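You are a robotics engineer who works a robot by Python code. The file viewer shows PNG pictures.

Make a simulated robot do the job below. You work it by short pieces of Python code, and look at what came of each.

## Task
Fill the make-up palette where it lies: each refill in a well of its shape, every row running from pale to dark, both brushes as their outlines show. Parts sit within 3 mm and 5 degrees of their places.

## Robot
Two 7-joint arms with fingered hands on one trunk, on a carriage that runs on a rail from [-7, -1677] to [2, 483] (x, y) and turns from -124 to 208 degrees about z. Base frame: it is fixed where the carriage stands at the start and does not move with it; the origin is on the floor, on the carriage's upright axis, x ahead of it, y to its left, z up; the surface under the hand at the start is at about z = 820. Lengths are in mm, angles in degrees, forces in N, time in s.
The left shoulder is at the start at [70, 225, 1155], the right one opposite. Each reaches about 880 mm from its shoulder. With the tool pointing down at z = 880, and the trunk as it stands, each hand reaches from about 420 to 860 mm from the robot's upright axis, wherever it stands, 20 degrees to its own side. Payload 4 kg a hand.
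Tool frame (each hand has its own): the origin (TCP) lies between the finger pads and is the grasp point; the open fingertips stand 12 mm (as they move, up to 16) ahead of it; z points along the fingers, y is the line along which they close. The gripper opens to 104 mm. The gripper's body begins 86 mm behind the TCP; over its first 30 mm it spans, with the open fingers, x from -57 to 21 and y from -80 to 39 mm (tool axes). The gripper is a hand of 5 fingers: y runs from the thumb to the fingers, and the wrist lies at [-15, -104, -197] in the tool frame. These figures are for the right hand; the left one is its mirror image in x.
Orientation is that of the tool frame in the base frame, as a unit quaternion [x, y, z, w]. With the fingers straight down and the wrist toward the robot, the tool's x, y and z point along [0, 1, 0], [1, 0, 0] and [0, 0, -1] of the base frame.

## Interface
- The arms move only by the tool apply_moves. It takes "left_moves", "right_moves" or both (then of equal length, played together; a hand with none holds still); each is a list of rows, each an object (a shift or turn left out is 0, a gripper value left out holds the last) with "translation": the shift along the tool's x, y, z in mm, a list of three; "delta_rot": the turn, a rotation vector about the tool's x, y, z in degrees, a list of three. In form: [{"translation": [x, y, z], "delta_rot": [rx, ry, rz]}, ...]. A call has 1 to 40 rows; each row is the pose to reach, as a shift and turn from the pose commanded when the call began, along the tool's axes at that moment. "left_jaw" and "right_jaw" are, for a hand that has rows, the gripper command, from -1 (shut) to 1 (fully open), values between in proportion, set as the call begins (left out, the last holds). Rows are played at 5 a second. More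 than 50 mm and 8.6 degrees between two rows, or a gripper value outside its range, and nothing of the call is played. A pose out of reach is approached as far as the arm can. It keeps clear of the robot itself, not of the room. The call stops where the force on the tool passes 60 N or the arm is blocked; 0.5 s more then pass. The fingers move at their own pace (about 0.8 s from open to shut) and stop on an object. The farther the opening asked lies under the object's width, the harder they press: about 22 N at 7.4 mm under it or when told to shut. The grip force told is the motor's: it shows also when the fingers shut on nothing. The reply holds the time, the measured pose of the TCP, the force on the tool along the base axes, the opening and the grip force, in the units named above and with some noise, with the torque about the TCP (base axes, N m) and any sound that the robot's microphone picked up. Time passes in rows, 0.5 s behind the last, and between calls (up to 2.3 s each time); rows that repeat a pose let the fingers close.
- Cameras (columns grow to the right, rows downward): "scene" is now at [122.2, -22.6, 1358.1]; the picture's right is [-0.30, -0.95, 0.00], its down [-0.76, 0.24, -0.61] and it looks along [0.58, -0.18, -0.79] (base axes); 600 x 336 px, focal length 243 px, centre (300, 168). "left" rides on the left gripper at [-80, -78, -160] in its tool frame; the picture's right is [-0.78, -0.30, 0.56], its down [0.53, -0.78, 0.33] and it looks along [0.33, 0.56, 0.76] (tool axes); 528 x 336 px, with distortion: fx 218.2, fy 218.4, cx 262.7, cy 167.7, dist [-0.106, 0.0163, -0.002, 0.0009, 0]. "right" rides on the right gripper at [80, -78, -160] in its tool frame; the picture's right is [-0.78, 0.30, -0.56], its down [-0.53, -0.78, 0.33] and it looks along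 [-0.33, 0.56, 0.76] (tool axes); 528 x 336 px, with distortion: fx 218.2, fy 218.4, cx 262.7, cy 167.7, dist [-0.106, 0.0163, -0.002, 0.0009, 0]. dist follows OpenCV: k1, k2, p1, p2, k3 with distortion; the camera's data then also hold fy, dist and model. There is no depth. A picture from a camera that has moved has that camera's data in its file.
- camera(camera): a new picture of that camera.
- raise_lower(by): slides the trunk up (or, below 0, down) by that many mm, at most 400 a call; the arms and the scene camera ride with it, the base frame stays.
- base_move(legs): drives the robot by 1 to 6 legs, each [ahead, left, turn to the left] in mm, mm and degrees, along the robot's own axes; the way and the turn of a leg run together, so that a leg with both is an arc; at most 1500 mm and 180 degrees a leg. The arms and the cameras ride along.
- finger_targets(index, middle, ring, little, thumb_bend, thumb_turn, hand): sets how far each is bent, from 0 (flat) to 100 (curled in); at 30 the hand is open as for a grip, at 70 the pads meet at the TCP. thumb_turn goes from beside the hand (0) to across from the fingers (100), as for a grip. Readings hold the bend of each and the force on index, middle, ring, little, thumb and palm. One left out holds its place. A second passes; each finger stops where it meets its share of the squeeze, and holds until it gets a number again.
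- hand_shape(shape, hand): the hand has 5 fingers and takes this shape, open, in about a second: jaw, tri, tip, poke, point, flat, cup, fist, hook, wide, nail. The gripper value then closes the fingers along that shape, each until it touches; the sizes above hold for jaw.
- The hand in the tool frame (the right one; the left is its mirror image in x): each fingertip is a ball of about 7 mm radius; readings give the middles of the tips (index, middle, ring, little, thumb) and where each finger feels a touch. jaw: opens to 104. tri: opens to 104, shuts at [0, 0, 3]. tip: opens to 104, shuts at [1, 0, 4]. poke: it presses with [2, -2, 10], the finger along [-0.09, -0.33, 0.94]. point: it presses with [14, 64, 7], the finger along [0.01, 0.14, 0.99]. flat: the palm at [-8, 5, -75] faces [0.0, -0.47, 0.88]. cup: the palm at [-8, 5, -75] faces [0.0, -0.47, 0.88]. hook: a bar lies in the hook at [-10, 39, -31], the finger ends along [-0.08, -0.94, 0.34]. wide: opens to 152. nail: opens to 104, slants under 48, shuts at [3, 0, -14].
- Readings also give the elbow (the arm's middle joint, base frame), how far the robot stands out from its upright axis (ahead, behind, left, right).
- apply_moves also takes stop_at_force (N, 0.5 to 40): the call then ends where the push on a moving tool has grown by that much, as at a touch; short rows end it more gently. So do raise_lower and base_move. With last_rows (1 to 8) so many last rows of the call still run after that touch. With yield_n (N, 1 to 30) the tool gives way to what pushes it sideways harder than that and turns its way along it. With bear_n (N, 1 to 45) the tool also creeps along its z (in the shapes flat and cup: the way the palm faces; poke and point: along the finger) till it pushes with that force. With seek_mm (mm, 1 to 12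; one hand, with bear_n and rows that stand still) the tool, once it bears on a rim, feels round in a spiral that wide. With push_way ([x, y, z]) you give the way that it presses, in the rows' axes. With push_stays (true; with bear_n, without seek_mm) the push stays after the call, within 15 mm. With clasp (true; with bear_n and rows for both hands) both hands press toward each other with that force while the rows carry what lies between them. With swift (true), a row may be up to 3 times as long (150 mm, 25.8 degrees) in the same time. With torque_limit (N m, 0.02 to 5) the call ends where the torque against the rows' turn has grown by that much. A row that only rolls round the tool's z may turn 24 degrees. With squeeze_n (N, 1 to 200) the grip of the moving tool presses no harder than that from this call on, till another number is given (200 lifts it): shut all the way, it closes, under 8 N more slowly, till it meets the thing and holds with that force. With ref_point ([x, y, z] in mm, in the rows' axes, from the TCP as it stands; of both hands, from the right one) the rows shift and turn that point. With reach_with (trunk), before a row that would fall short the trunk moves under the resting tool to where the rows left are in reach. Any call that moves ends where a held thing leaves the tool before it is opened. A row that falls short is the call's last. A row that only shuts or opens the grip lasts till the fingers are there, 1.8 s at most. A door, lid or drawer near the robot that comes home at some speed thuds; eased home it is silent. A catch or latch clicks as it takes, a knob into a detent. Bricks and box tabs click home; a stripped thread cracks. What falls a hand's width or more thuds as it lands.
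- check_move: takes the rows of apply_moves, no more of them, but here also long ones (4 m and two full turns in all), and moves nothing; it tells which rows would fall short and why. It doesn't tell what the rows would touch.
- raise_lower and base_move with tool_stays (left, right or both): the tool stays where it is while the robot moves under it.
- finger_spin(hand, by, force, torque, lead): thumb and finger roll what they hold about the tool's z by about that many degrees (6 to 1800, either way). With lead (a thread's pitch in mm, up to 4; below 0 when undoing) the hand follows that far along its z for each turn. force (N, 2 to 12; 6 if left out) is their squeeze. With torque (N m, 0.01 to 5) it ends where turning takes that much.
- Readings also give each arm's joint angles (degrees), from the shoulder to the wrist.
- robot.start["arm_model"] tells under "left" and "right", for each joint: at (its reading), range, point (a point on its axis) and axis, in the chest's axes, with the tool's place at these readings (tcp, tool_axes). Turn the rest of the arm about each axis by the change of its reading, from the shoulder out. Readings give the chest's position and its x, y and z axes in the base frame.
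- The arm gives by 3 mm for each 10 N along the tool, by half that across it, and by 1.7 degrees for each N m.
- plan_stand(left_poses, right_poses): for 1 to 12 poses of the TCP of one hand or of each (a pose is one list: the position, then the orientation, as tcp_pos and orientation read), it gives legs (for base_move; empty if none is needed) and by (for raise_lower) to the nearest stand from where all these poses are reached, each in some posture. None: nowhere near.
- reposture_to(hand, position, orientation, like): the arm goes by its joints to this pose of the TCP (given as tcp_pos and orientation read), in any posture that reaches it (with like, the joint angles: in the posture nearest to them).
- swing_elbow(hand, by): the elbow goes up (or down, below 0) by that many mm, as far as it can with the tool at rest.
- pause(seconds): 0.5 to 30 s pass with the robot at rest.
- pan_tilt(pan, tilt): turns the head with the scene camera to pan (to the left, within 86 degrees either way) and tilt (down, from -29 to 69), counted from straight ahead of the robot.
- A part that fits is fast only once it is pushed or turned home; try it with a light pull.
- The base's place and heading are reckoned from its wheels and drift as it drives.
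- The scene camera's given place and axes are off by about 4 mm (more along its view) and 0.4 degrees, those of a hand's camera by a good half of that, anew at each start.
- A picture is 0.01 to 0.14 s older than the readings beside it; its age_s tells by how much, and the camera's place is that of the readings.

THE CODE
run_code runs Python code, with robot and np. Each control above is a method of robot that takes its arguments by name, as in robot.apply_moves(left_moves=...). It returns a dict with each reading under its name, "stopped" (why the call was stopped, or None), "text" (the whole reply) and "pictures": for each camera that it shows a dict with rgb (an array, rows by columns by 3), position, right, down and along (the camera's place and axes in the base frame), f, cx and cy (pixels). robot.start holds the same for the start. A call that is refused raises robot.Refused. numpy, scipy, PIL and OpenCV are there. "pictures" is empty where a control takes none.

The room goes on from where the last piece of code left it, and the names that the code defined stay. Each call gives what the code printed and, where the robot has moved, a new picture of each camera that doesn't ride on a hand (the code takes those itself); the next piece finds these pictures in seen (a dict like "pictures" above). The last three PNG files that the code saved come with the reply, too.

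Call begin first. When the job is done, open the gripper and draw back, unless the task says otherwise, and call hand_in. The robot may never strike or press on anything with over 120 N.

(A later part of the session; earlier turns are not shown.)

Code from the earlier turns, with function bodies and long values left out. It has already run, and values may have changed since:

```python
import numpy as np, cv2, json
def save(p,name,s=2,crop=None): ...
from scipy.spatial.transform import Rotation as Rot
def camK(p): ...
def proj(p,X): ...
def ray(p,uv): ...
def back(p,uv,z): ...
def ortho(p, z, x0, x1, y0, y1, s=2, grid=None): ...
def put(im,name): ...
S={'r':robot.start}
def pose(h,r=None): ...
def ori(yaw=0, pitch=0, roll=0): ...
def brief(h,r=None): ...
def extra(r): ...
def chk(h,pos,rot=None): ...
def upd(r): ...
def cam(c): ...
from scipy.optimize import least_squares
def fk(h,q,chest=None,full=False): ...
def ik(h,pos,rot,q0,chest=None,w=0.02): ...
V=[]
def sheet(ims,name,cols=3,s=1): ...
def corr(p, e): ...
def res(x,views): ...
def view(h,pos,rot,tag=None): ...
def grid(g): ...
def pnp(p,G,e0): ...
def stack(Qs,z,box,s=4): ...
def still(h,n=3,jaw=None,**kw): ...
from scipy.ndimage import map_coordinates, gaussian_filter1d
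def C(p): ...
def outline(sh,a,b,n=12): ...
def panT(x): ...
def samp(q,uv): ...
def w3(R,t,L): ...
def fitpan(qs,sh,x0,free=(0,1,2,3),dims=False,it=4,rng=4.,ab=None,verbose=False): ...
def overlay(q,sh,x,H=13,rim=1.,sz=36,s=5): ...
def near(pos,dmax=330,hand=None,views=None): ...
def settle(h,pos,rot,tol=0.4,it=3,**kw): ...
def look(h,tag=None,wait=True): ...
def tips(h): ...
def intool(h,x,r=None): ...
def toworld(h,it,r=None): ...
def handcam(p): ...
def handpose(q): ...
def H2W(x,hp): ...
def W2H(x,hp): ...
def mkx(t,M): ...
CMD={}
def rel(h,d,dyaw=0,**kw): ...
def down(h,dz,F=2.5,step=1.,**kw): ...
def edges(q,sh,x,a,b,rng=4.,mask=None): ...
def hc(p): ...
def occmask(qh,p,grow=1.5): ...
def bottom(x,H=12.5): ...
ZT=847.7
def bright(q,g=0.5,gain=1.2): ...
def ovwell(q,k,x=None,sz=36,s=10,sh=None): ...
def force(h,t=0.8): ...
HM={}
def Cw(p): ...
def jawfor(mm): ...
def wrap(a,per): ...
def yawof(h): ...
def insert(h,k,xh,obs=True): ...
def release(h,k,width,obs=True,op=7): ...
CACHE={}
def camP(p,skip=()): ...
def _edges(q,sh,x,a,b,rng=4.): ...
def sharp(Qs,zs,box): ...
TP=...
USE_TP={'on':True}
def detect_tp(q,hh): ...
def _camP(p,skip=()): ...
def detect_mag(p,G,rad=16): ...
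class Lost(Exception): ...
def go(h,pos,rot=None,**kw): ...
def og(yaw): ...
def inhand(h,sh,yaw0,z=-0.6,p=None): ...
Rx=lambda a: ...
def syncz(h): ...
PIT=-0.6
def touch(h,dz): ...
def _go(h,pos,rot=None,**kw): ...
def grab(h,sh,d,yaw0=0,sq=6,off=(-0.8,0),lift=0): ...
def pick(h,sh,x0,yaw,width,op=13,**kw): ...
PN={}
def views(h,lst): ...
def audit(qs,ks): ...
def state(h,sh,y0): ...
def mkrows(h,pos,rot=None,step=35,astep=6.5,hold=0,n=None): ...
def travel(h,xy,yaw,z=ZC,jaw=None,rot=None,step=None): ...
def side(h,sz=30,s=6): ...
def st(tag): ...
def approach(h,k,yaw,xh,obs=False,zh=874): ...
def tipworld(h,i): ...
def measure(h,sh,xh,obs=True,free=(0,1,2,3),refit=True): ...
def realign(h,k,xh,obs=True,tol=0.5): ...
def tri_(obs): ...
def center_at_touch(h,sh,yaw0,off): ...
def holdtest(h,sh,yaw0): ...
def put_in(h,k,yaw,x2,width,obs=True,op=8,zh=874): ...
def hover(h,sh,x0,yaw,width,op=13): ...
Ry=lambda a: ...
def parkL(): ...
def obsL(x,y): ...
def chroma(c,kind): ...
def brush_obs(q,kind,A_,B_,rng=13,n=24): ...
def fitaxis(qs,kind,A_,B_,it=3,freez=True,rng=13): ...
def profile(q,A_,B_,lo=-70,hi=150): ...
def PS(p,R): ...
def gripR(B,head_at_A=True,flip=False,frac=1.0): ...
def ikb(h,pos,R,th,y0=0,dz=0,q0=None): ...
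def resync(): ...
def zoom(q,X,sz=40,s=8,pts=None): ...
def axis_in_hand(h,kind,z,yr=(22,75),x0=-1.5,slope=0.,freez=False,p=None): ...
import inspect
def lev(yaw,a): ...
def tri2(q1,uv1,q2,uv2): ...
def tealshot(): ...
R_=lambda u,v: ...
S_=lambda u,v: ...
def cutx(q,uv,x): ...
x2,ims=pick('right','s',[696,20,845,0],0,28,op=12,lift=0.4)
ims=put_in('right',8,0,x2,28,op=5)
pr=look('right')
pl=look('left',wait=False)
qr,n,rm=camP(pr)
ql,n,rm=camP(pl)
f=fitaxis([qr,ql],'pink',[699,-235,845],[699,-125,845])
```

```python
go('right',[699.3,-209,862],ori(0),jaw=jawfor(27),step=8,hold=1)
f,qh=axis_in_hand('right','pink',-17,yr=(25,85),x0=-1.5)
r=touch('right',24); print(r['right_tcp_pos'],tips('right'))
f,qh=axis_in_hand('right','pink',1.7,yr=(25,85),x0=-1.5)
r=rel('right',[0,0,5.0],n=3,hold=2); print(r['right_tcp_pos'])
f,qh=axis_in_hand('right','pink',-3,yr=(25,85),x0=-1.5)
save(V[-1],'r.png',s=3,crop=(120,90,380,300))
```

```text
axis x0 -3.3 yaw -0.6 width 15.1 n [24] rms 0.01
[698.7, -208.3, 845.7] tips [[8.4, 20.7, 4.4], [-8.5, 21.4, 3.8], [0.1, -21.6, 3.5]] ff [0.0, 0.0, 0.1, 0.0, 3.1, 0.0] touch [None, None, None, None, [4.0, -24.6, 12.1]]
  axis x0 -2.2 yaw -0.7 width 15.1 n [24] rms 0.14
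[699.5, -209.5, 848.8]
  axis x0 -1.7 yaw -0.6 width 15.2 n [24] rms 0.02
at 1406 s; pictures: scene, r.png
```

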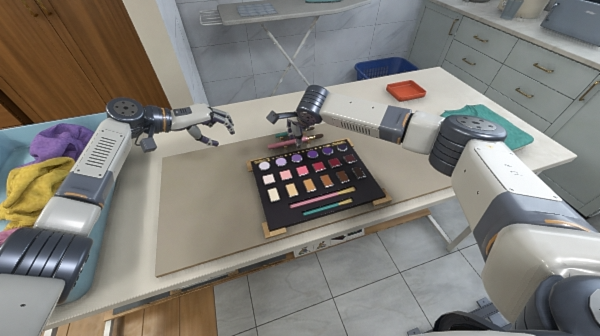

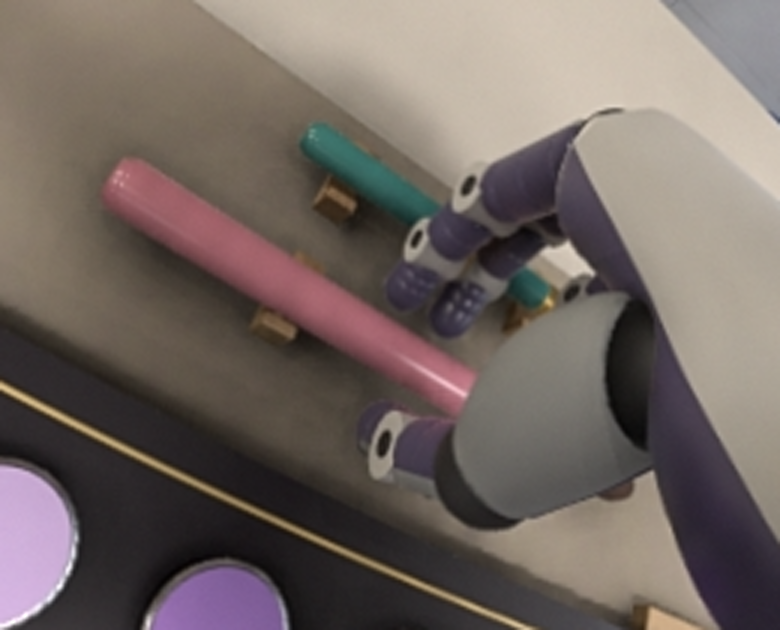

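```python
r=still('right',8,-1,squeeze_n=8); print(r['right_opening'],r['right_grasp_force'],r['right_ft_force'],r['right_tcp_pos'])
for i in range(3):
    r=upd(robot.pause(seconds=0.5)); print(r['right_opening'],tips('right'))
f,qh=axis_in_hand('right','pink',-3,yr=(25,85),x0=-1.5)
save(V[-1],'r.png',s=3,crop=(120,90,380,300))
```

```text
12.0 8.4 [0.9, 0.0, -0.3] [699.5, -209.4, 848.8]
12.0 tips [[8.6, 11.9, 4.3], [-9.3, 11.9, 2.7], [-0.8, -13.4, 3.0]] ff [3.8, 3.0, 0.1, 0.0, 6.7, 0.1] touch [[8.9, 7.8, 2.7], [-8.9, 8.1, 2.4], None, None, [0.2, -7.8, 0.7]]
12.0 tips [[8.6, 11.9, 4.3], [-9.3, 11.9, 2.7], [-0.8, -13.4, 3.0]] ff [3.7, 3.1, 0.0, 0.1, 6.6, 0.0] touch [[9.1, 7.0, 3.5], [-9.6, 7.0, 1.6], None, None, [-0.9, -7.8, 1.2]]
12.0 tips [[8.6, 11.9, 4.3], [-9.3, 11.9, 2.7], [-0.8, -13.4, 3.0]] ff [3.6, 3.1, 0.0, 0.0, 6.6, 0.0] touch [[9.5, 7.2, 3.6], [-10.1, 7.1, 1.9], None, None, [0.0, -8.2, 1.0]]
  axis x0 -1.5 yaw -0.5 width 15.2 n [24] rms 0.00
at 1411 s; pictures: scene, r.png
```

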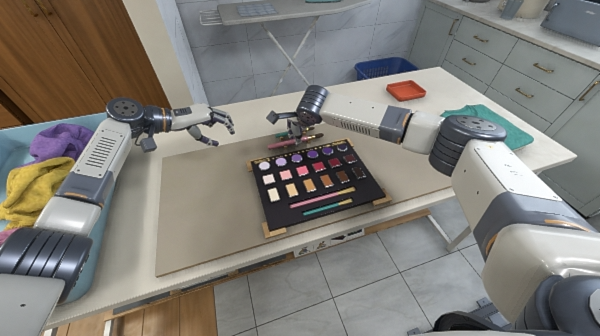

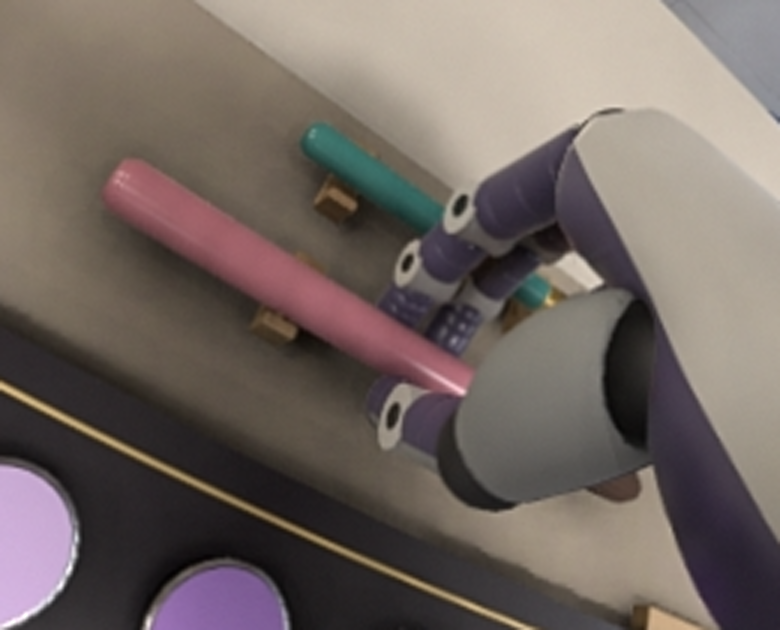

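```python
def tch(h='right'):
    r=S['r']; t=r.get(h+'_touch'); return r[h+'_opening'],[None if t is None or t[i] is None else t[i] for i in (0,1,4)]
rel('right',[0,0,8],n=4,hold=1); print(tch())
rel('right',[0,0,19],n=4,hold=1); print(tch())
f,qh=axis_in_hand('right','pink',-2,yr=(25,85),x0=-1.5)
go('left',[560,30,925],ori(-80,-30),step=25,hold=0)
go('right',[580,-209,876],ori(0),step=10,hold=1); print(tch())
f,qh=axis_in_hand('right','pink',-2,yr=(25,85),x0=-1.5)
go('right',[465,-209,876],ori(0),step=10,hold=2); print(tch())
f,qh=axis_in_hand('right','pink',-2,yr=(25,85),x0=-1.5); pr=V[-1]
pl=look('left',wait=False)
qr,n,rm=camP(pr); print(n,rm,(qr['position']-Cw(pr)['position']).round(1))
ql,n,rm=camP(pl); print(n,rm,(ql['position']-Cw(pl)['position']).round(1),ql['position'].round(0))
sheet([pr,pl],'u.png',cols=2,s=1.5)
```

```text
(12.0, [[9.0, 7.0, 3.6], [-8.4, 7.3, 1.4], [-0.2, -7.0, 1.5]])
(12.1, [[7.7, 7.4, 1.8], [-9.3, 7.1, 2.3], [0.2, -7.7, 1.4]])
  axis x0 -1.4 yaw 1.3 width 15.0 n [24] rms 0.01
(11.6, [[8.5, 7.7, 2.5], [-8.2, 7.1, 3.2], [-0.5, -7.7, 0.9]])
(11.8, [[8.5, 5.9, 2.2], [-9.1, 5.2, 1.5], [0.5, -7.6, 0.9]])
9 0.2169291050367356 [-0.2  4.2 -1.9]
10 0.20457006904455982 [ 1.6 -0.3 -1.2] [ 452.  162. 1024.]
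at 1424 s; pictures: scene, u.png
```

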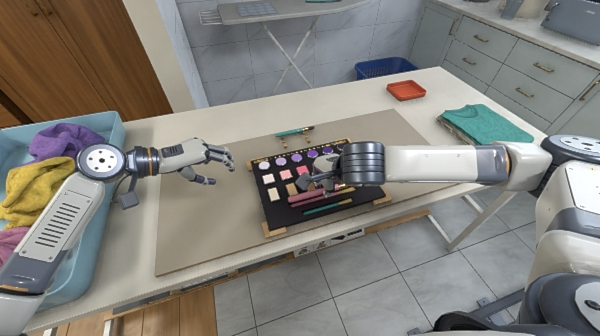

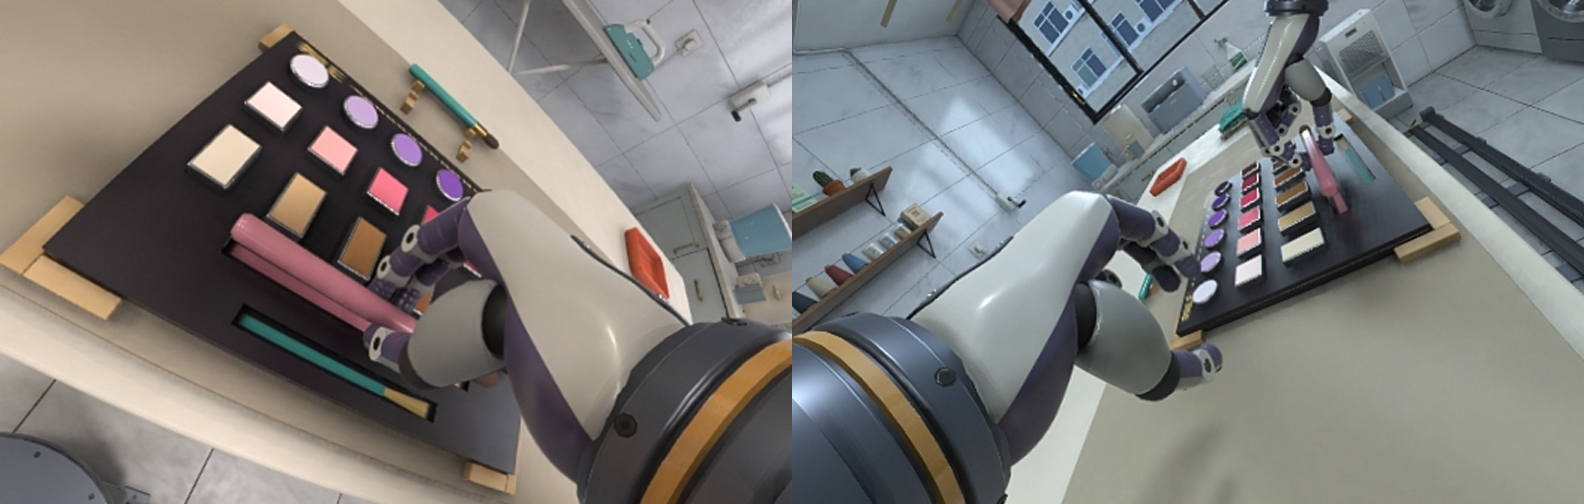

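```python
def slotpts(kind,z=ZT):
    c,hl,hw={'pink':((463.3,-209.2),95.5,7.65),'teal':((431.4,-209.0),70.3,6.2)}[kind]
    P=[(a,b) for a in (-hw,hw) for b in np.linspace(-hl,hl,40)]+[(a,b) for b in (-hl,hl) for a in np.linspace(-hw,hw,7)]
    P=np.c_[P,np.zeros(len(P))]; return Rot.from_euler('z',-0.27,degrees=True).apply(P)+[c[0],c[1],z]
def silh(q,A_,B_,r):
    ax=(B_-A_)/np.linalg.norm(B_-A_); out=[]
    for u in np.linspace(0,1,25):
        X=A_+(B_-A_)*u; v=X-q['position']; nn=np.cross(ax,v); nn/=np.linalg.norm(nn); out+=[X+r*nn,X-r*nn]
    return np.array(out)
def ovl(q,X,sets,sz=(60,45),s=8,g=0.75):
    uv=proj(q,np.array(X,float)); u0,v0=int(uv[0])-sz[0],int(uv[1])-sz[1]
    rgb=(255*(q['rgb']/255.)**g).astype(np.uint8)
    im=cv2.warpAffine(np.ascontiguousarray(rgb),np.array([[s,0,-s*u0],[0,s,-s*v0]],float),(2*sz[0]*s,2*sz[1]*s),flags=cv2.INTER_CUBIC)
    for pts,col in sets:
        for u in (proj(q,np.array(pts,float))-[u0,v0])*s: cv2.circle(im,(int(round(u[0])),int(round(u[1]))),1,col,-1)
    return im,(u0,v0,s)
hp=handpose(qr); print(hp[0].round(1),hp[1].as_euler('zyx',degrees=True).round(1),S['r']['right_tcp_pos'])
A_=hp[0]+hp[1].apply([-1.4,0,-2]); B_=hp[0]+hp[1].apply([-1.4-2.2,97,-2])
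a,ia=ovl(qr,[463,-150,860],[(slotpts('pink'),(255,255,0)),(slotpts('teal'),(255,255,0)),(silh(qr,A_,B_,7.5),(0,255,0))],sz=(70,55),s=7)
b,ib=ovl(ql,[463,-170,860],[(slotpts('pink'),(255,255,0)),(slotpts('teal'),(255,255,0)),(silh(ql,A_,B_,7.5),(0,255,0))],sz=(32,42),s=9)
sheet([a,b],'u.png',cols=2); print(ia,ib)
```

```text
[ 464.8 -206.3  872.8] [-0.4 -0.2 -0.7] [465.4, -208.2, 873.9]
(125, 125, 7) (323, 73, 9)
at 1424 s; pictures: u.png
```

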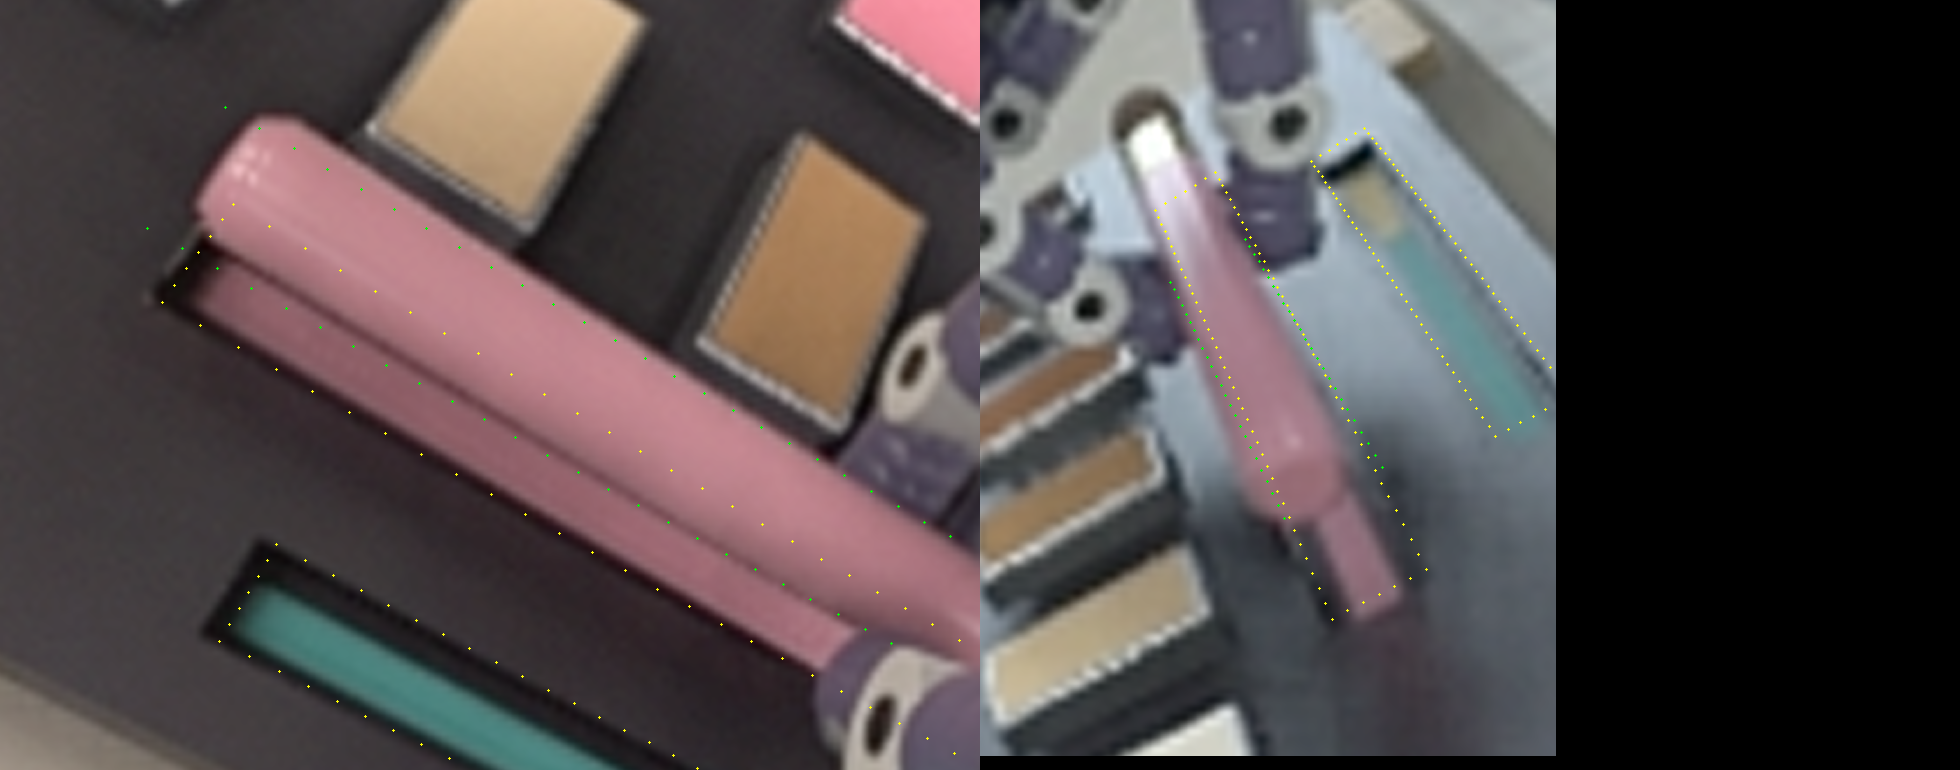

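```python
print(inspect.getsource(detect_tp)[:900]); print(len(TP) if 'TP' in globals() else None)
USE_TP['on']=False; CACHE.clear()
qr2,n,rm=camP(pr); print(n,rm,(qr2['position']-Cw(pr)['position']).round(1))
ql2,n,rm=camP(pl); print(n,rm,(ql2['position']-Cw(pl)['position']).round(1))
def og_(q,z,x0,x1,y0,y1,s,g=0.6,marks=()):
    q=dict(q); q['rgb']=(255*(q['rgb']/255.)**g).astype(np.uint8)
    im=ortho(q,z,x0,x1,y0,y1,s=s,grid=10)
    for P,col in marks:
        for X in P: cv2.circle(im,(int(round((y1-X[1])*s-.5)),int(round((x1-X[0])*s-.5))),1,col,-1)
    return im
mk=[(slotpts('pink'),(255,255,0)),(slotpts('teal'),(255,255,0))]
sheet([og_(qq,ZT,415,485,-310,-100,6,marks=mk) for qq in (qr2,Cw(pr))],'u.png',cols=1)
```

```text
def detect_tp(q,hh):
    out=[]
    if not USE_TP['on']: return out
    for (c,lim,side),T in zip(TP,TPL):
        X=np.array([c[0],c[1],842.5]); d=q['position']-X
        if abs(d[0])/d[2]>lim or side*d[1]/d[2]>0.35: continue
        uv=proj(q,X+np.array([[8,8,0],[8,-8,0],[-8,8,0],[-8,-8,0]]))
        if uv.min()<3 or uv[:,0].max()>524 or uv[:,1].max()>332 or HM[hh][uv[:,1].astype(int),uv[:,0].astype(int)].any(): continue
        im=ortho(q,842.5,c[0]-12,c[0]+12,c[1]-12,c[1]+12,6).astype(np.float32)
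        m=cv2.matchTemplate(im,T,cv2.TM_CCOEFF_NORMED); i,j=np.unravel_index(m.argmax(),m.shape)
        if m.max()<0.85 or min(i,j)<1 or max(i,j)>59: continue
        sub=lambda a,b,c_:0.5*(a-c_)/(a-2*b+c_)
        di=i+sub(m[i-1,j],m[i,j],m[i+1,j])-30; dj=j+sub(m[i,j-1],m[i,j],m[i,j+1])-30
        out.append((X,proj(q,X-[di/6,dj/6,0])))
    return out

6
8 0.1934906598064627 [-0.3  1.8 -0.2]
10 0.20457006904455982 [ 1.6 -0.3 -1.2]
at 1424 s; pictures: u.png
```

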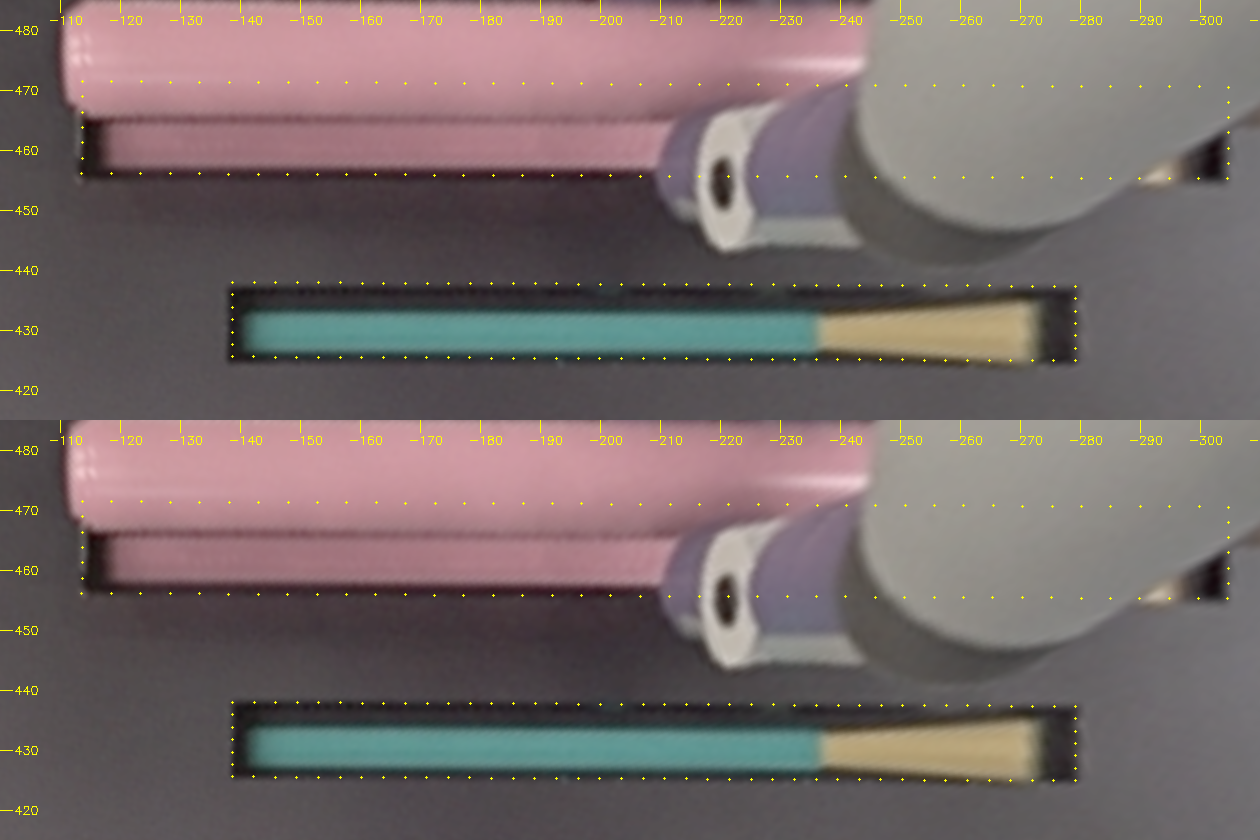

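```python
def feat(c,kind):
    c=c.astype(float)
    return (c[...,0]-0.6*c[...,1]-0.0*c[...,2]-0.1*c[...,2]) if kind=='pink' else (c[...,1]*0.7+c[...,2]*0.2-0.75*c[...,0])
def fitsil(qs,kind,A_,B_,r,rng=4,it=4,free=True,n=25):
    A_=np.array(A_,float);B_=np.array(B_,float)
    for k in range(it):
        ax=(B_-A_)/np.linalg.norm(B_-A_); obs=[]
        for iq,q in enumerate(qs):
            for u in np.linspace(0,1,n):
                X=A_+(B_-A_)*u; v=X-q['position']; nn=np.cross(ax,v); nn/=np.linalg.norm(nn)
                for sg in (1,-1):
                    ss=np.arange(-rng-1,rng+1,0.1); UV=proj(q,X+sg*(r+ss[:,None])*nn)
                    if UV.min()<2 or UV[:,0].max()>524 or UV[:,1].max()>332: continue
                    ch=feat(samp(q,UV[None])[0],kind); g=-gaussian_filter1d(ch,5,order=1)[10:-10]; j=g.argmax()
                    if j in (0,len(g)-1) or g[j]<0.35: continue
                    c,d=ray(q,[UV[j+10]]); obs.append((iq,c,d[0],sg,UV[j+10]))
        e1=np.cross([0,0,1],ax); e1/=np.linalg.norm(e1); e2=np.cross(ax,e1)
        un=lambda v:(A_+v[0]*e1+v[2]*e2,B_+v[1]*e1+v[3]*e2)
        cs=np.array([o[1] for o in obs]); ds=np.array([o[2] for o in obs]); sg=np.array([o[3] for o in obs]); iq=np.array([o[0] for o in obs])
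        def f(v):
            a,b=un(v); d=(b-a)/np.linalg.norm(b-a); N=np.cross(d,ds); N/=np.linalg.norm(N,axis=1,keepdims=True)
            return np.r_[np.sum(N*(cs-a),1)-sg*(r+v[4+iq]),v[2:4]*(0.02 if free else 50),v[4:]*0.7]
        s=least_squares(f,np.zeros(4+len(qs)),loss='cauchy',f_scale=0.3); A_,B_=un(s.x); rng=max(1.5,rng*0.65)
    return dict(A=A_,B=B_,n=[int((iq==i).sum()) for i in range(len(qs))],dr=s.x[4:].round(2),rms=np.median(np.abs(s.fun))*1.48)
qr,ql=qr2,ql2; hp=handpose(qr)
A_=hp[0]+hp[1].apply([-2,20,-2]); B_=hp[0]+hp[1].apply([0,86,-2])
f=fitsil([qr,ql],'pink',A_,B_,7.3,rng=5); print({k:np.round(v,2) for k,v in f.items()})
print('in hand',hp[1].inv().apply(f['A']-hp[0]).round(1),hp[1].inv().apply(f['B']-hp[0]).round(1))
def showfit(qr,ql,f,kind,r,yc=-150):
    xc=463 if kind=='pink' else 431
    a,ia=ovl(qr,[xc,yc,853],[(slotpts(kind),(255,255,0)),(silh(qr,f['A'],f['B'],r),(0,255,0))],sz=(65,50),s=7)
    b,ib=ovl(ql,[xc,-170,855],[(slotpts(kind),(255,255,0)),(silh(ql,f['A'],f['B'],r),(0,255,0))],sz=(32,39),s=9)
    put(np.hstack([a,b[:700]]),'u.png')
showfit(qr,ql,f,'pink',7.3)
```

```text
{'A': array([ 464.83, -187.56,  869.26]), 'B': array([ 464.31, -121.48,  870.7 ]), 'n': array([50, 47]), 'dr': array([-0.14, -0.82]), 'rms': np.float64(0.24)}
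in hand [ 0.2 19.9 -4.5] [-0.1 86.  -2.5]
at 1424 s; pictures: u.png
```

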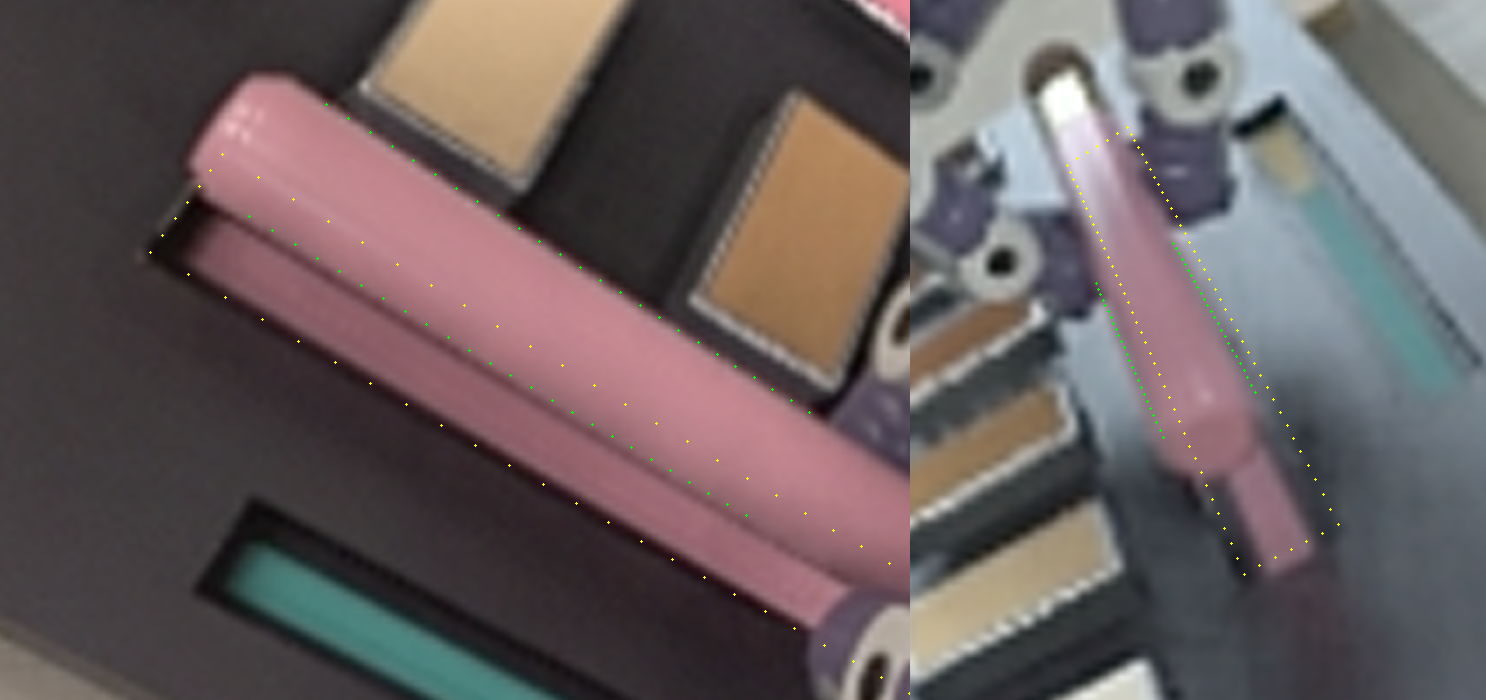

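```python
def endpos(q,f,kind,r):
    # y of the handle's end face, seen from the right camera
    ax=(f['B']-f['A']); ax/=np.linalg.norm(ax); v=f['B']-q['position']; nn=np.cross(ax,v); nn/=np.linalg.norm(nn)
    ss=np.arange(-3,18,0.05); out=[]
    for t in (-2,-1,0,1,2):
        ch=feat(samp(q,proj(q,f['B']+ss[:,None]*ax+t*nn)[None])[0],kind); g=-gaussian_filter1d(ch,10,order=1); out.append(ss[g.argmax()])
    s0=np.median(out); E_=f['B']+s0*ax
    v=E_-q['position']; v/=np.linalg.norm(v); c=abs(v@ax)
    return E_-ax*(0.65*r*c/np.sqrt(1-c*c))     # the cap's edge stands out by its radius times the slant
def meas(kind,show=True,y1=86,guess=None):
    r=7.3 if kind=='pink' else 5.8
    pr=look('right'); pl=look('left',wait=False); CACHE.clear()
    qr,n1,rm1=camP(pr); ql,n2,rm2=camP(pl); hp=handpose(qr)
    g=guess or INH
    f=fitsil([qr,ql],kind,hp[0]+hp[1].apply(g[0]),hp[0]+hp[1].apply(g[1]),r,rng=3)
    E_=endpos(qr,f,kind,r); ax=(f['B']-f['A']); ax/=np.linalg.norm(ax)
    ih=[hp[1].inv().apply(f[k]-hp[0]) for k in 'AB']
    mid=f['A']+ax*(-209.2-f['A'][1])/ax[1]
    print('pnp',n1,round(rm1,2),n2,round(rm2,2),'hand',hp[0].round(1),'| mid',mid.round(1),'end',E_.round(1),'yaw %.2f tilt %.1f'%(np.degrees(np.arctan2(-ax[0],ax[1])),np.degrees(np.arcsin(ax[2]))),f['n'],f['dr'],round(f['rms'],2),'inhand',ih[0].round(1),ih[1].round(1),tch())
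    if show: showfit(qr,ql,f,kind,r,yc=-150 if kind=='pink' else -170)
    return dict(f=f,qr=qr,ql=ql,hp=hp,E=E_,mid=mid,ax=ax,ih=ih)
INH=[np.array([0.2,20,-4.]),np.array([-0.1,86,-2.5])]
print(endpos(qr,f,'pink',7.3).round(1))
p0=CMD['right'][0]
go('right',[p0[0]-1.5,p0[1]-1.2,869],lev(-0.6,-5.5),n=8,hold=2)
m=meas('pink')
```

```text
[ 464.2 -113.3  870.9]
pnp 10 0.19 11 0.17 hand [ 463.6 -209.   867. ] | mid [ 463.9 -209.2  862.6] end [ 464.8 -115.5  855.7] yaw -0.56 tilt -4.2 [50, 46] [-0.49  0.04] 0.25 inhand [ 0.2 20.  -3.8] [ 0.  86.  -1.9] (11.8, [[9.0, 5.4, 1.9], [-9.2, 6.2, 2.5], [-0.2, -7.5, 0.8]])
at 1426 s; pictures: scene, u.png
```

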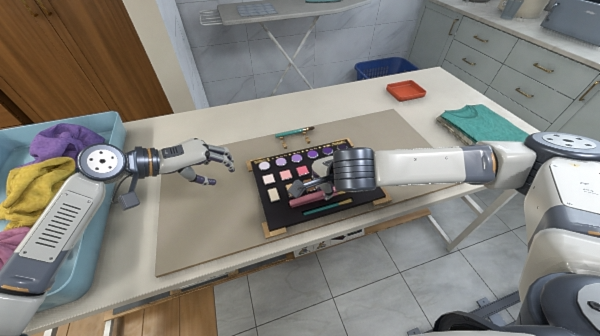

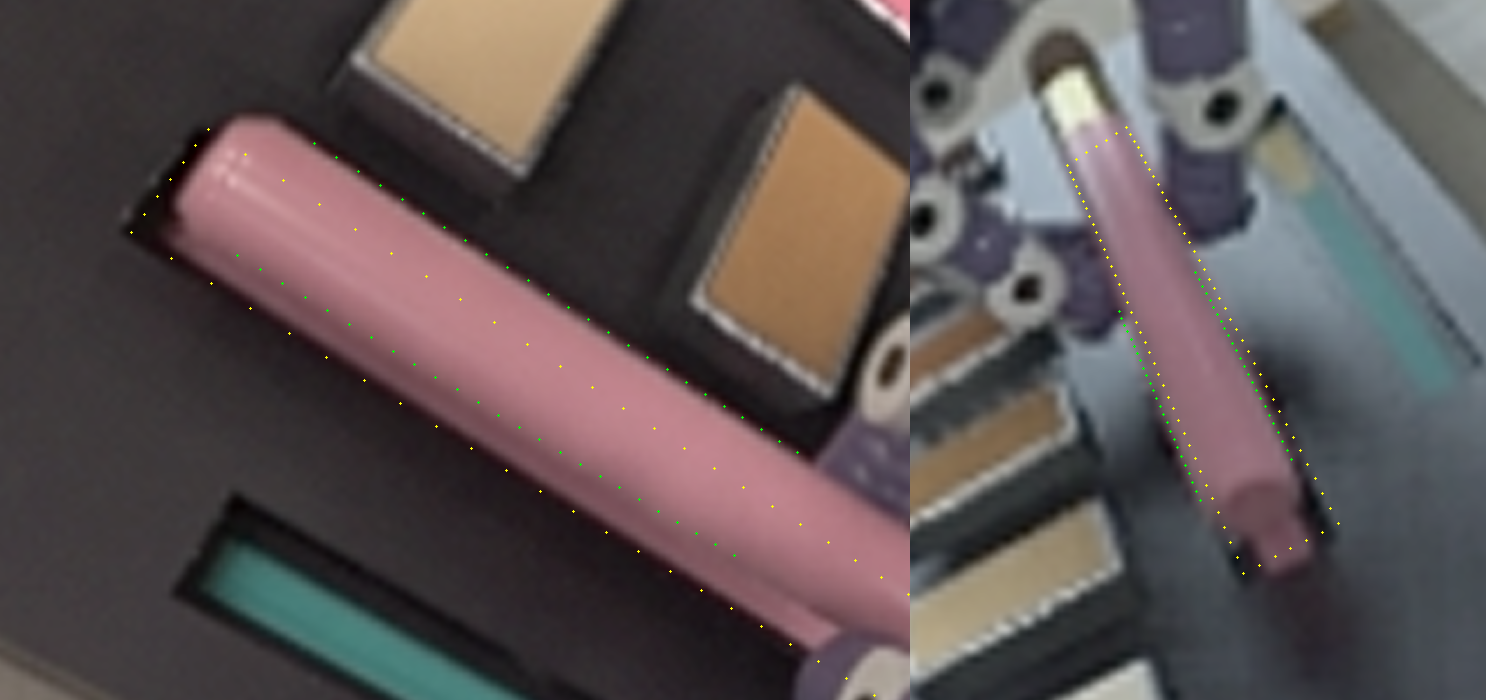

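```python
rel('right',[-0.6,0,0],hold=1)
r=down('right',4,2.0,step=0.7); print(r['stopped'],force('right'))
m=meas('pink')
```

```text
None [-0.3  0.2 -0.6]
pnp 10 0.18 10 0.16 hand [ 463.  -208.8  863.5] | mid [ 461.6 -209.2  859.2] end [ 465.5 -115.5  848. ] yaw -2.37 tilt -6.8 [50, 50] [0.57 0.15] 0.23 inhand [-0.8 20.  -4.7] [ 1.1 86.1 -5.7] (11.8, [[10.2, 6.2, 1.8], [-9.3, 6.0, 1.8], [-0.5, -7.9, 1.9]])
at 1430 s; pictures: scene, u.png
```

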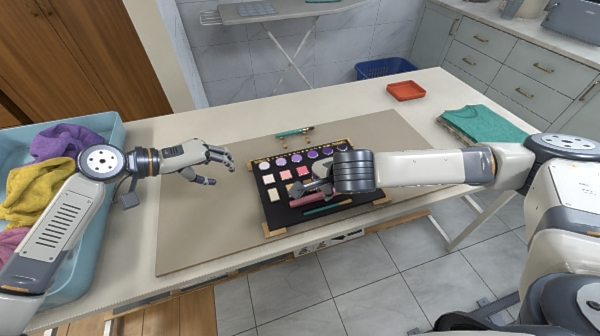

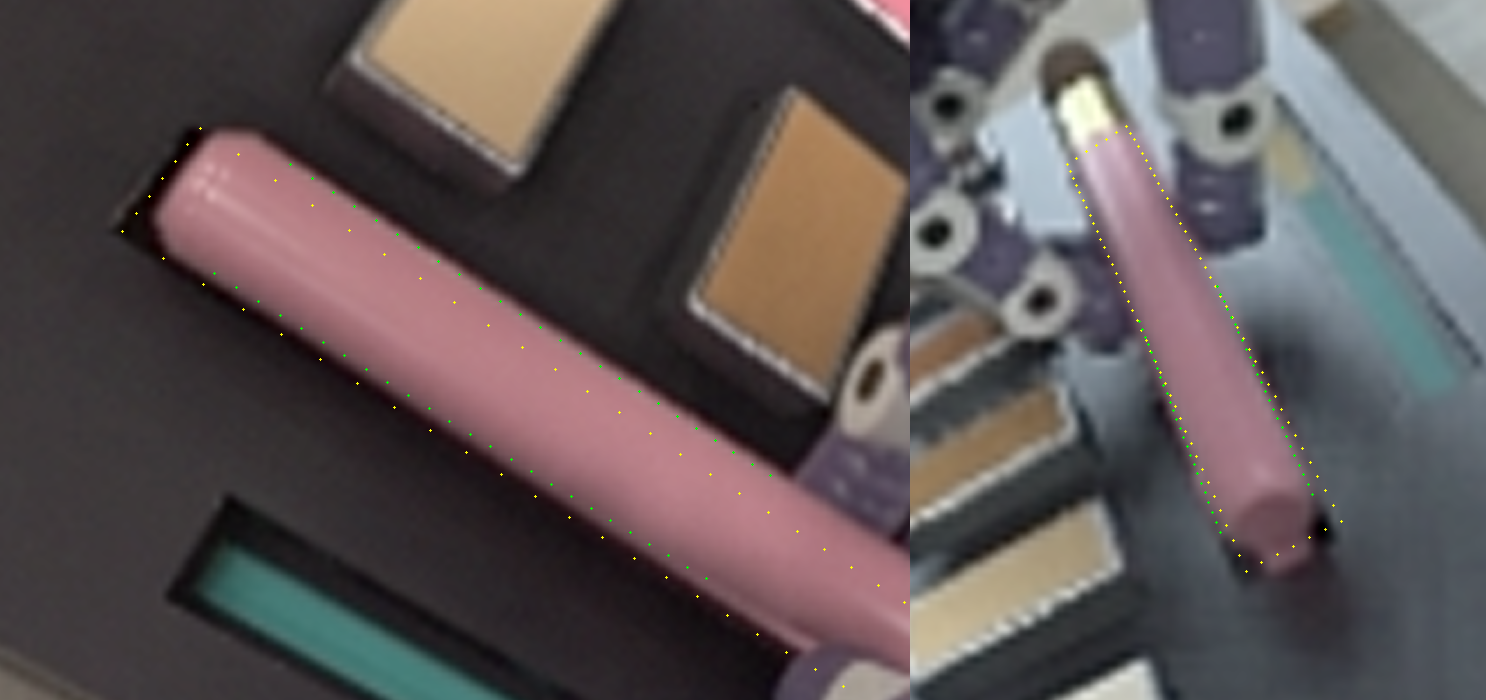

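```python
r=rel('right',[0,1.0,0],n=3,stop_at_force=1.8); print(r['stopped'],force('right'))
r=down('right',4,2.0,step=0.6); print(r['stopped'],force('right'),tips('right'))
m=meas('pink')
put(og_(m['qr'],ZT,445,485,-160,-100,16,marks=[(slotpts('pink'),(255,255,0))]),'o.png')
```

```text
None [-0.1  0.3 -0.3]
None [ 0.2 -0.6  1.1] tips [[8.3, 10.9, 4.0], [-9.1, 10.9, 3.8], [0.1, -14.3, 3.3]] ff [5.6, 3.6, 0.1, 0.1, 7.3, 0.1] touch [[10.1, 7.6, 4.5], [-8.9, 6.0, 2.2], None, None, [0.2, -7.9, 1.5]]
pnp 9 0.2 11 0.2 hand [ 461.8 -207.9  860.7] | mid [ 461.  -209.2  856.4] end [ 464.5 -114.6  845.2] yaw -2.13 tilt -6.7 [50, 49] [0.37 0.05] 0.09 inhand [-0.3 20.  -4.8] [ 1.5 86.1 -5.9] (11.8, [[9.4, 8.7, 4.9], [-8.8, 6.1, 2.2], [-0.1, -8.2, 0.6]])
at 1434 s; pictures: scene, u.png, o.png
```

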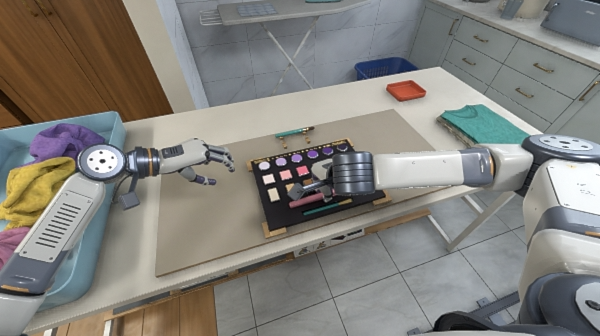

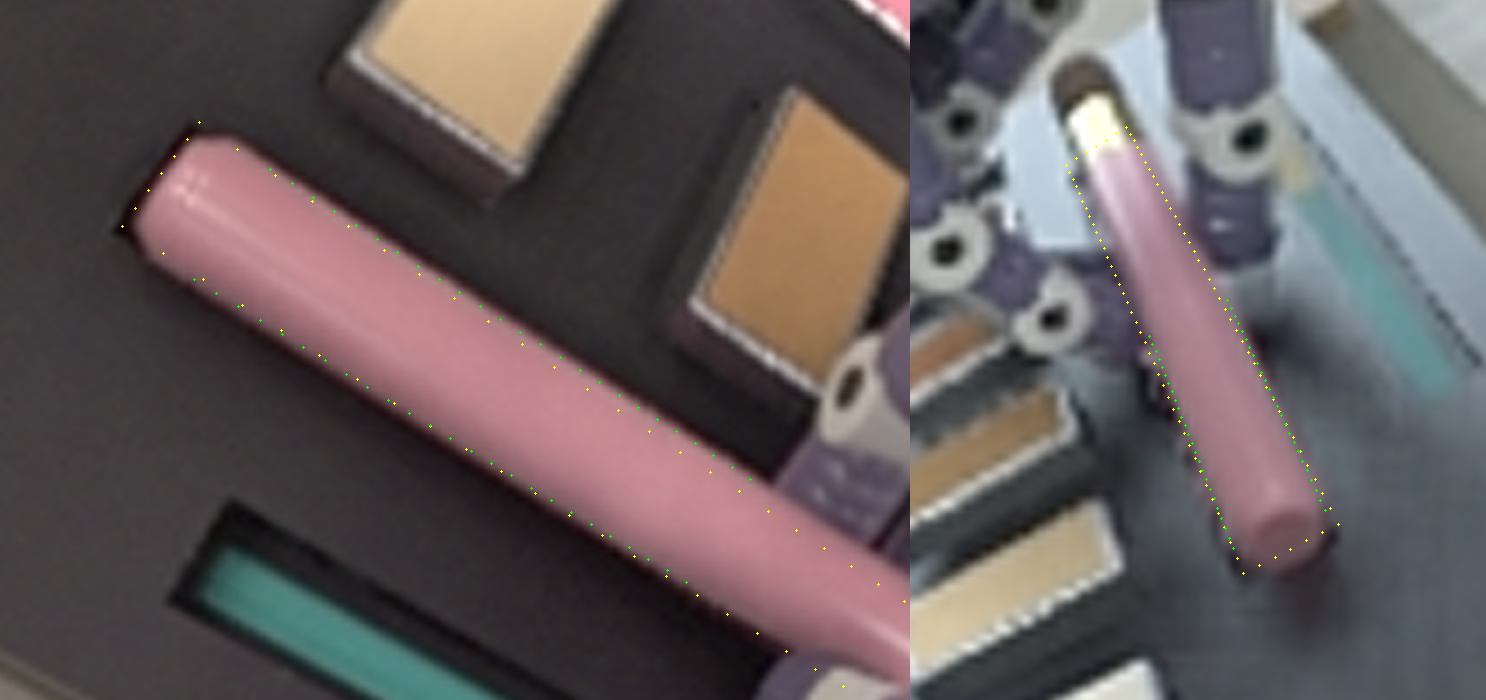

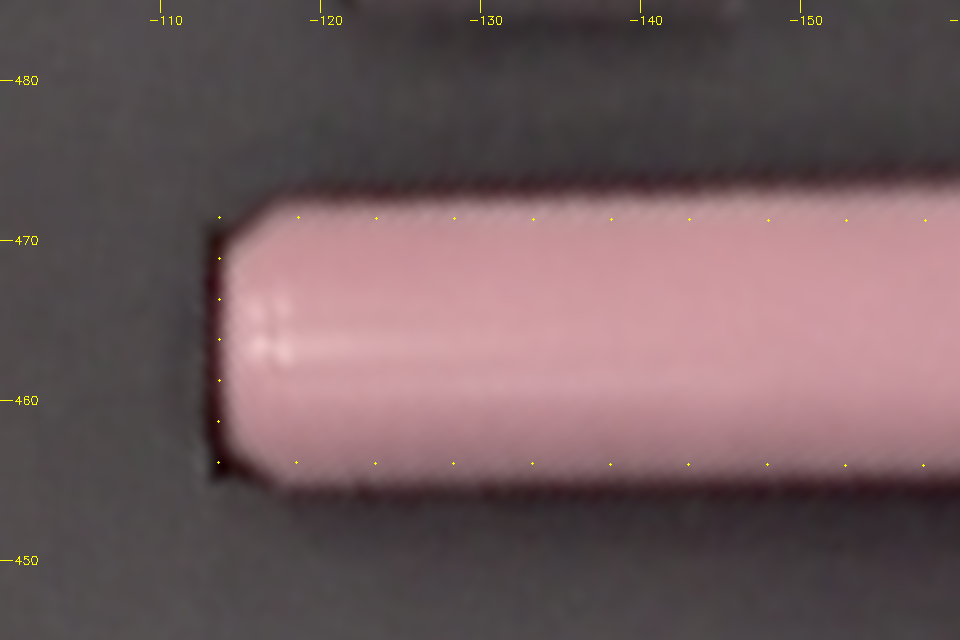

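```python
r=rel('right',[1.0,0.4,0.3],0.5,n=3,hold=2); print(force('right'))
m=meas('pink',show=False)
ims=[ovl(m['ql'],[463,-170,855],[(slotpts('pink'),(255,255,0))],sz=(32,39),s=6)[0]]
for op in (15.5,19,24):
    r=still('right',3,jawfor(op)); print(op,r['stopped'],tch())
    pl=look('left',wait=False); q=dict(m['ql']); q['rgb']=pl['rgb']
    ims.append(ovl(q,[463,-170,855],[(slotpts('pink'),(255,255,0))],sz=(32,39),s=6)[0])
sheet(ims,'u.png',cols=4)
pr=look('right'); qr,n,rm=camP(pr)
put(og_(qr,850,415,490,-320,-100,6,marks=[(slotpts('pink'),(255,255,0))]),'o.png')
```

```text
[ 0.  -0.3  0. ]
pnp 8 0.2 10 0.16 hand [ 463.1 -207.5  860.7] | mid [ 462.3 -209.2  856.5] end [ 463.8 -114.3  845.8] yaw -0.96 tilt -6.4 [50, 50] [0.39 0.08] 0.12 inhand [-0.5 20.  -4.6] [ 0.7 86.1 -5.4] (11.9, [[8.1, 7.1, 2.5], [-8.5, 6.2, 2.2], [-0.4, -7.6, 1.4]])
15.5 None (15.5, [[12.5, 11.5, 9.9], None, None])
19 None (18.1, [None, None, None])
24 None (24.2, [[13.2, 22.2, 6.9], None, None])
at 1440 s; pictures: scene, u.png, o.png
```

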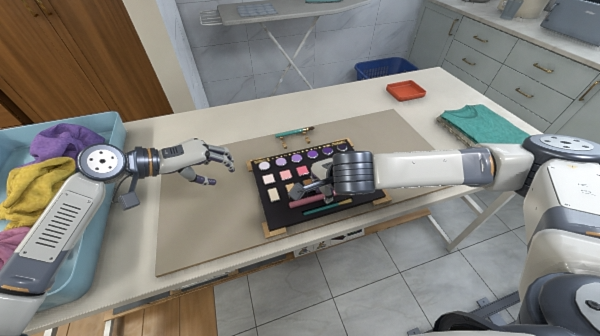

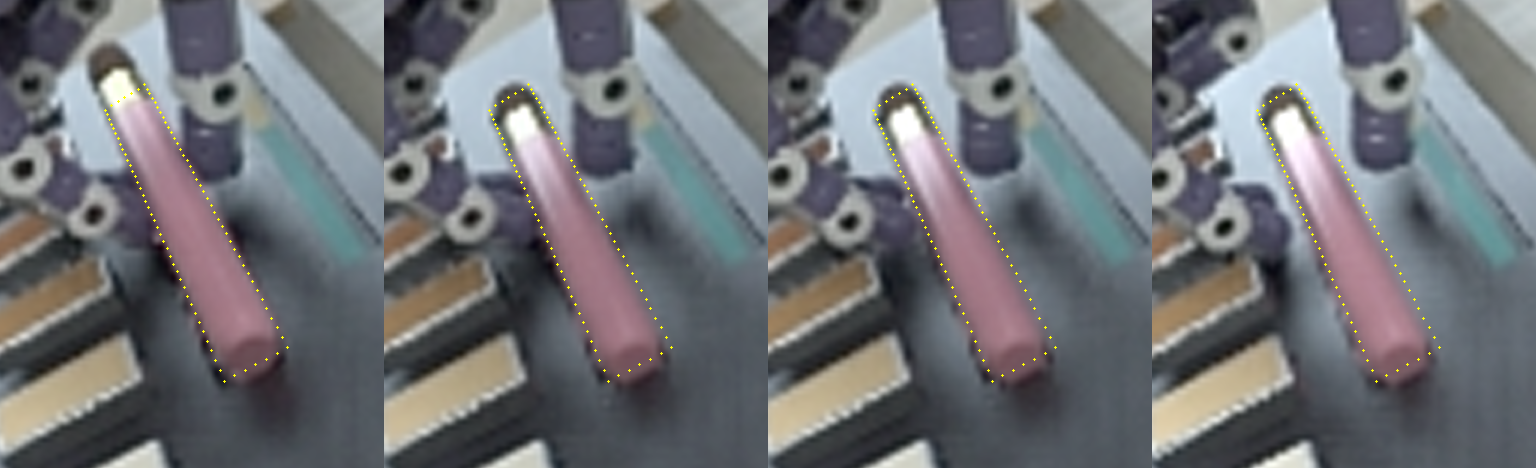

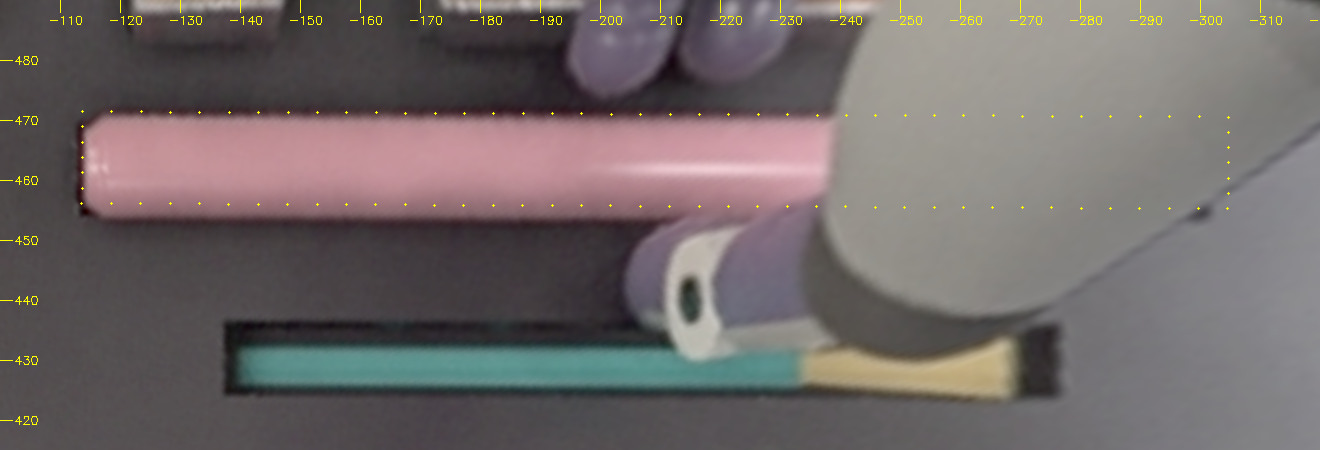

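```python
r=still('right',2,jawfor(20)); print(tch(),r['right_finger forces'])
rel('right',[0,0,15],step=4); rel('right',[0,0,25],step=10)
qs=views('right',[([500,-340,915],(0,0,0)),([540,-290,930],(0,0,0))])
for q in qs: q['occ']=HM['right']
pl=look('left',wait=False); ql,n,rm=camP(pl)
f=fitsil(qs+[ql],'pink',[463.2,-245,849.8],[463.7,-122,849.8],7.3,rng=2.5); print({k:np.round(v,2) for k,v in f.items()})
sheet([og_(q,849.5,415,535,-350,-90,5,marks=[(slotpts('pink'),(255,255,0))]) for q in qs],'o.png',cols=1)
```

```text
(19.3, [[13.8, 15.5, 11.7], None, None]) [2.4, 0.2, 0.0, 0.0, 0.0, 0.0]
view 13 0.18 [-0.6  0.5 -0.4]
view 9 0.31 [-0.9 -0.6  0.9]
{'A': array([ 463.03, -244.99,  848.49]), 'B': array([ 463.3, -122. ,  851. ]), 'n': array([43, 50, 30]), 'dr': array([ 0.1 ,  0.04, -0.41]), 'rms': np.float64(0.09)}
at 1447 s; pictures: scene, o.png
```

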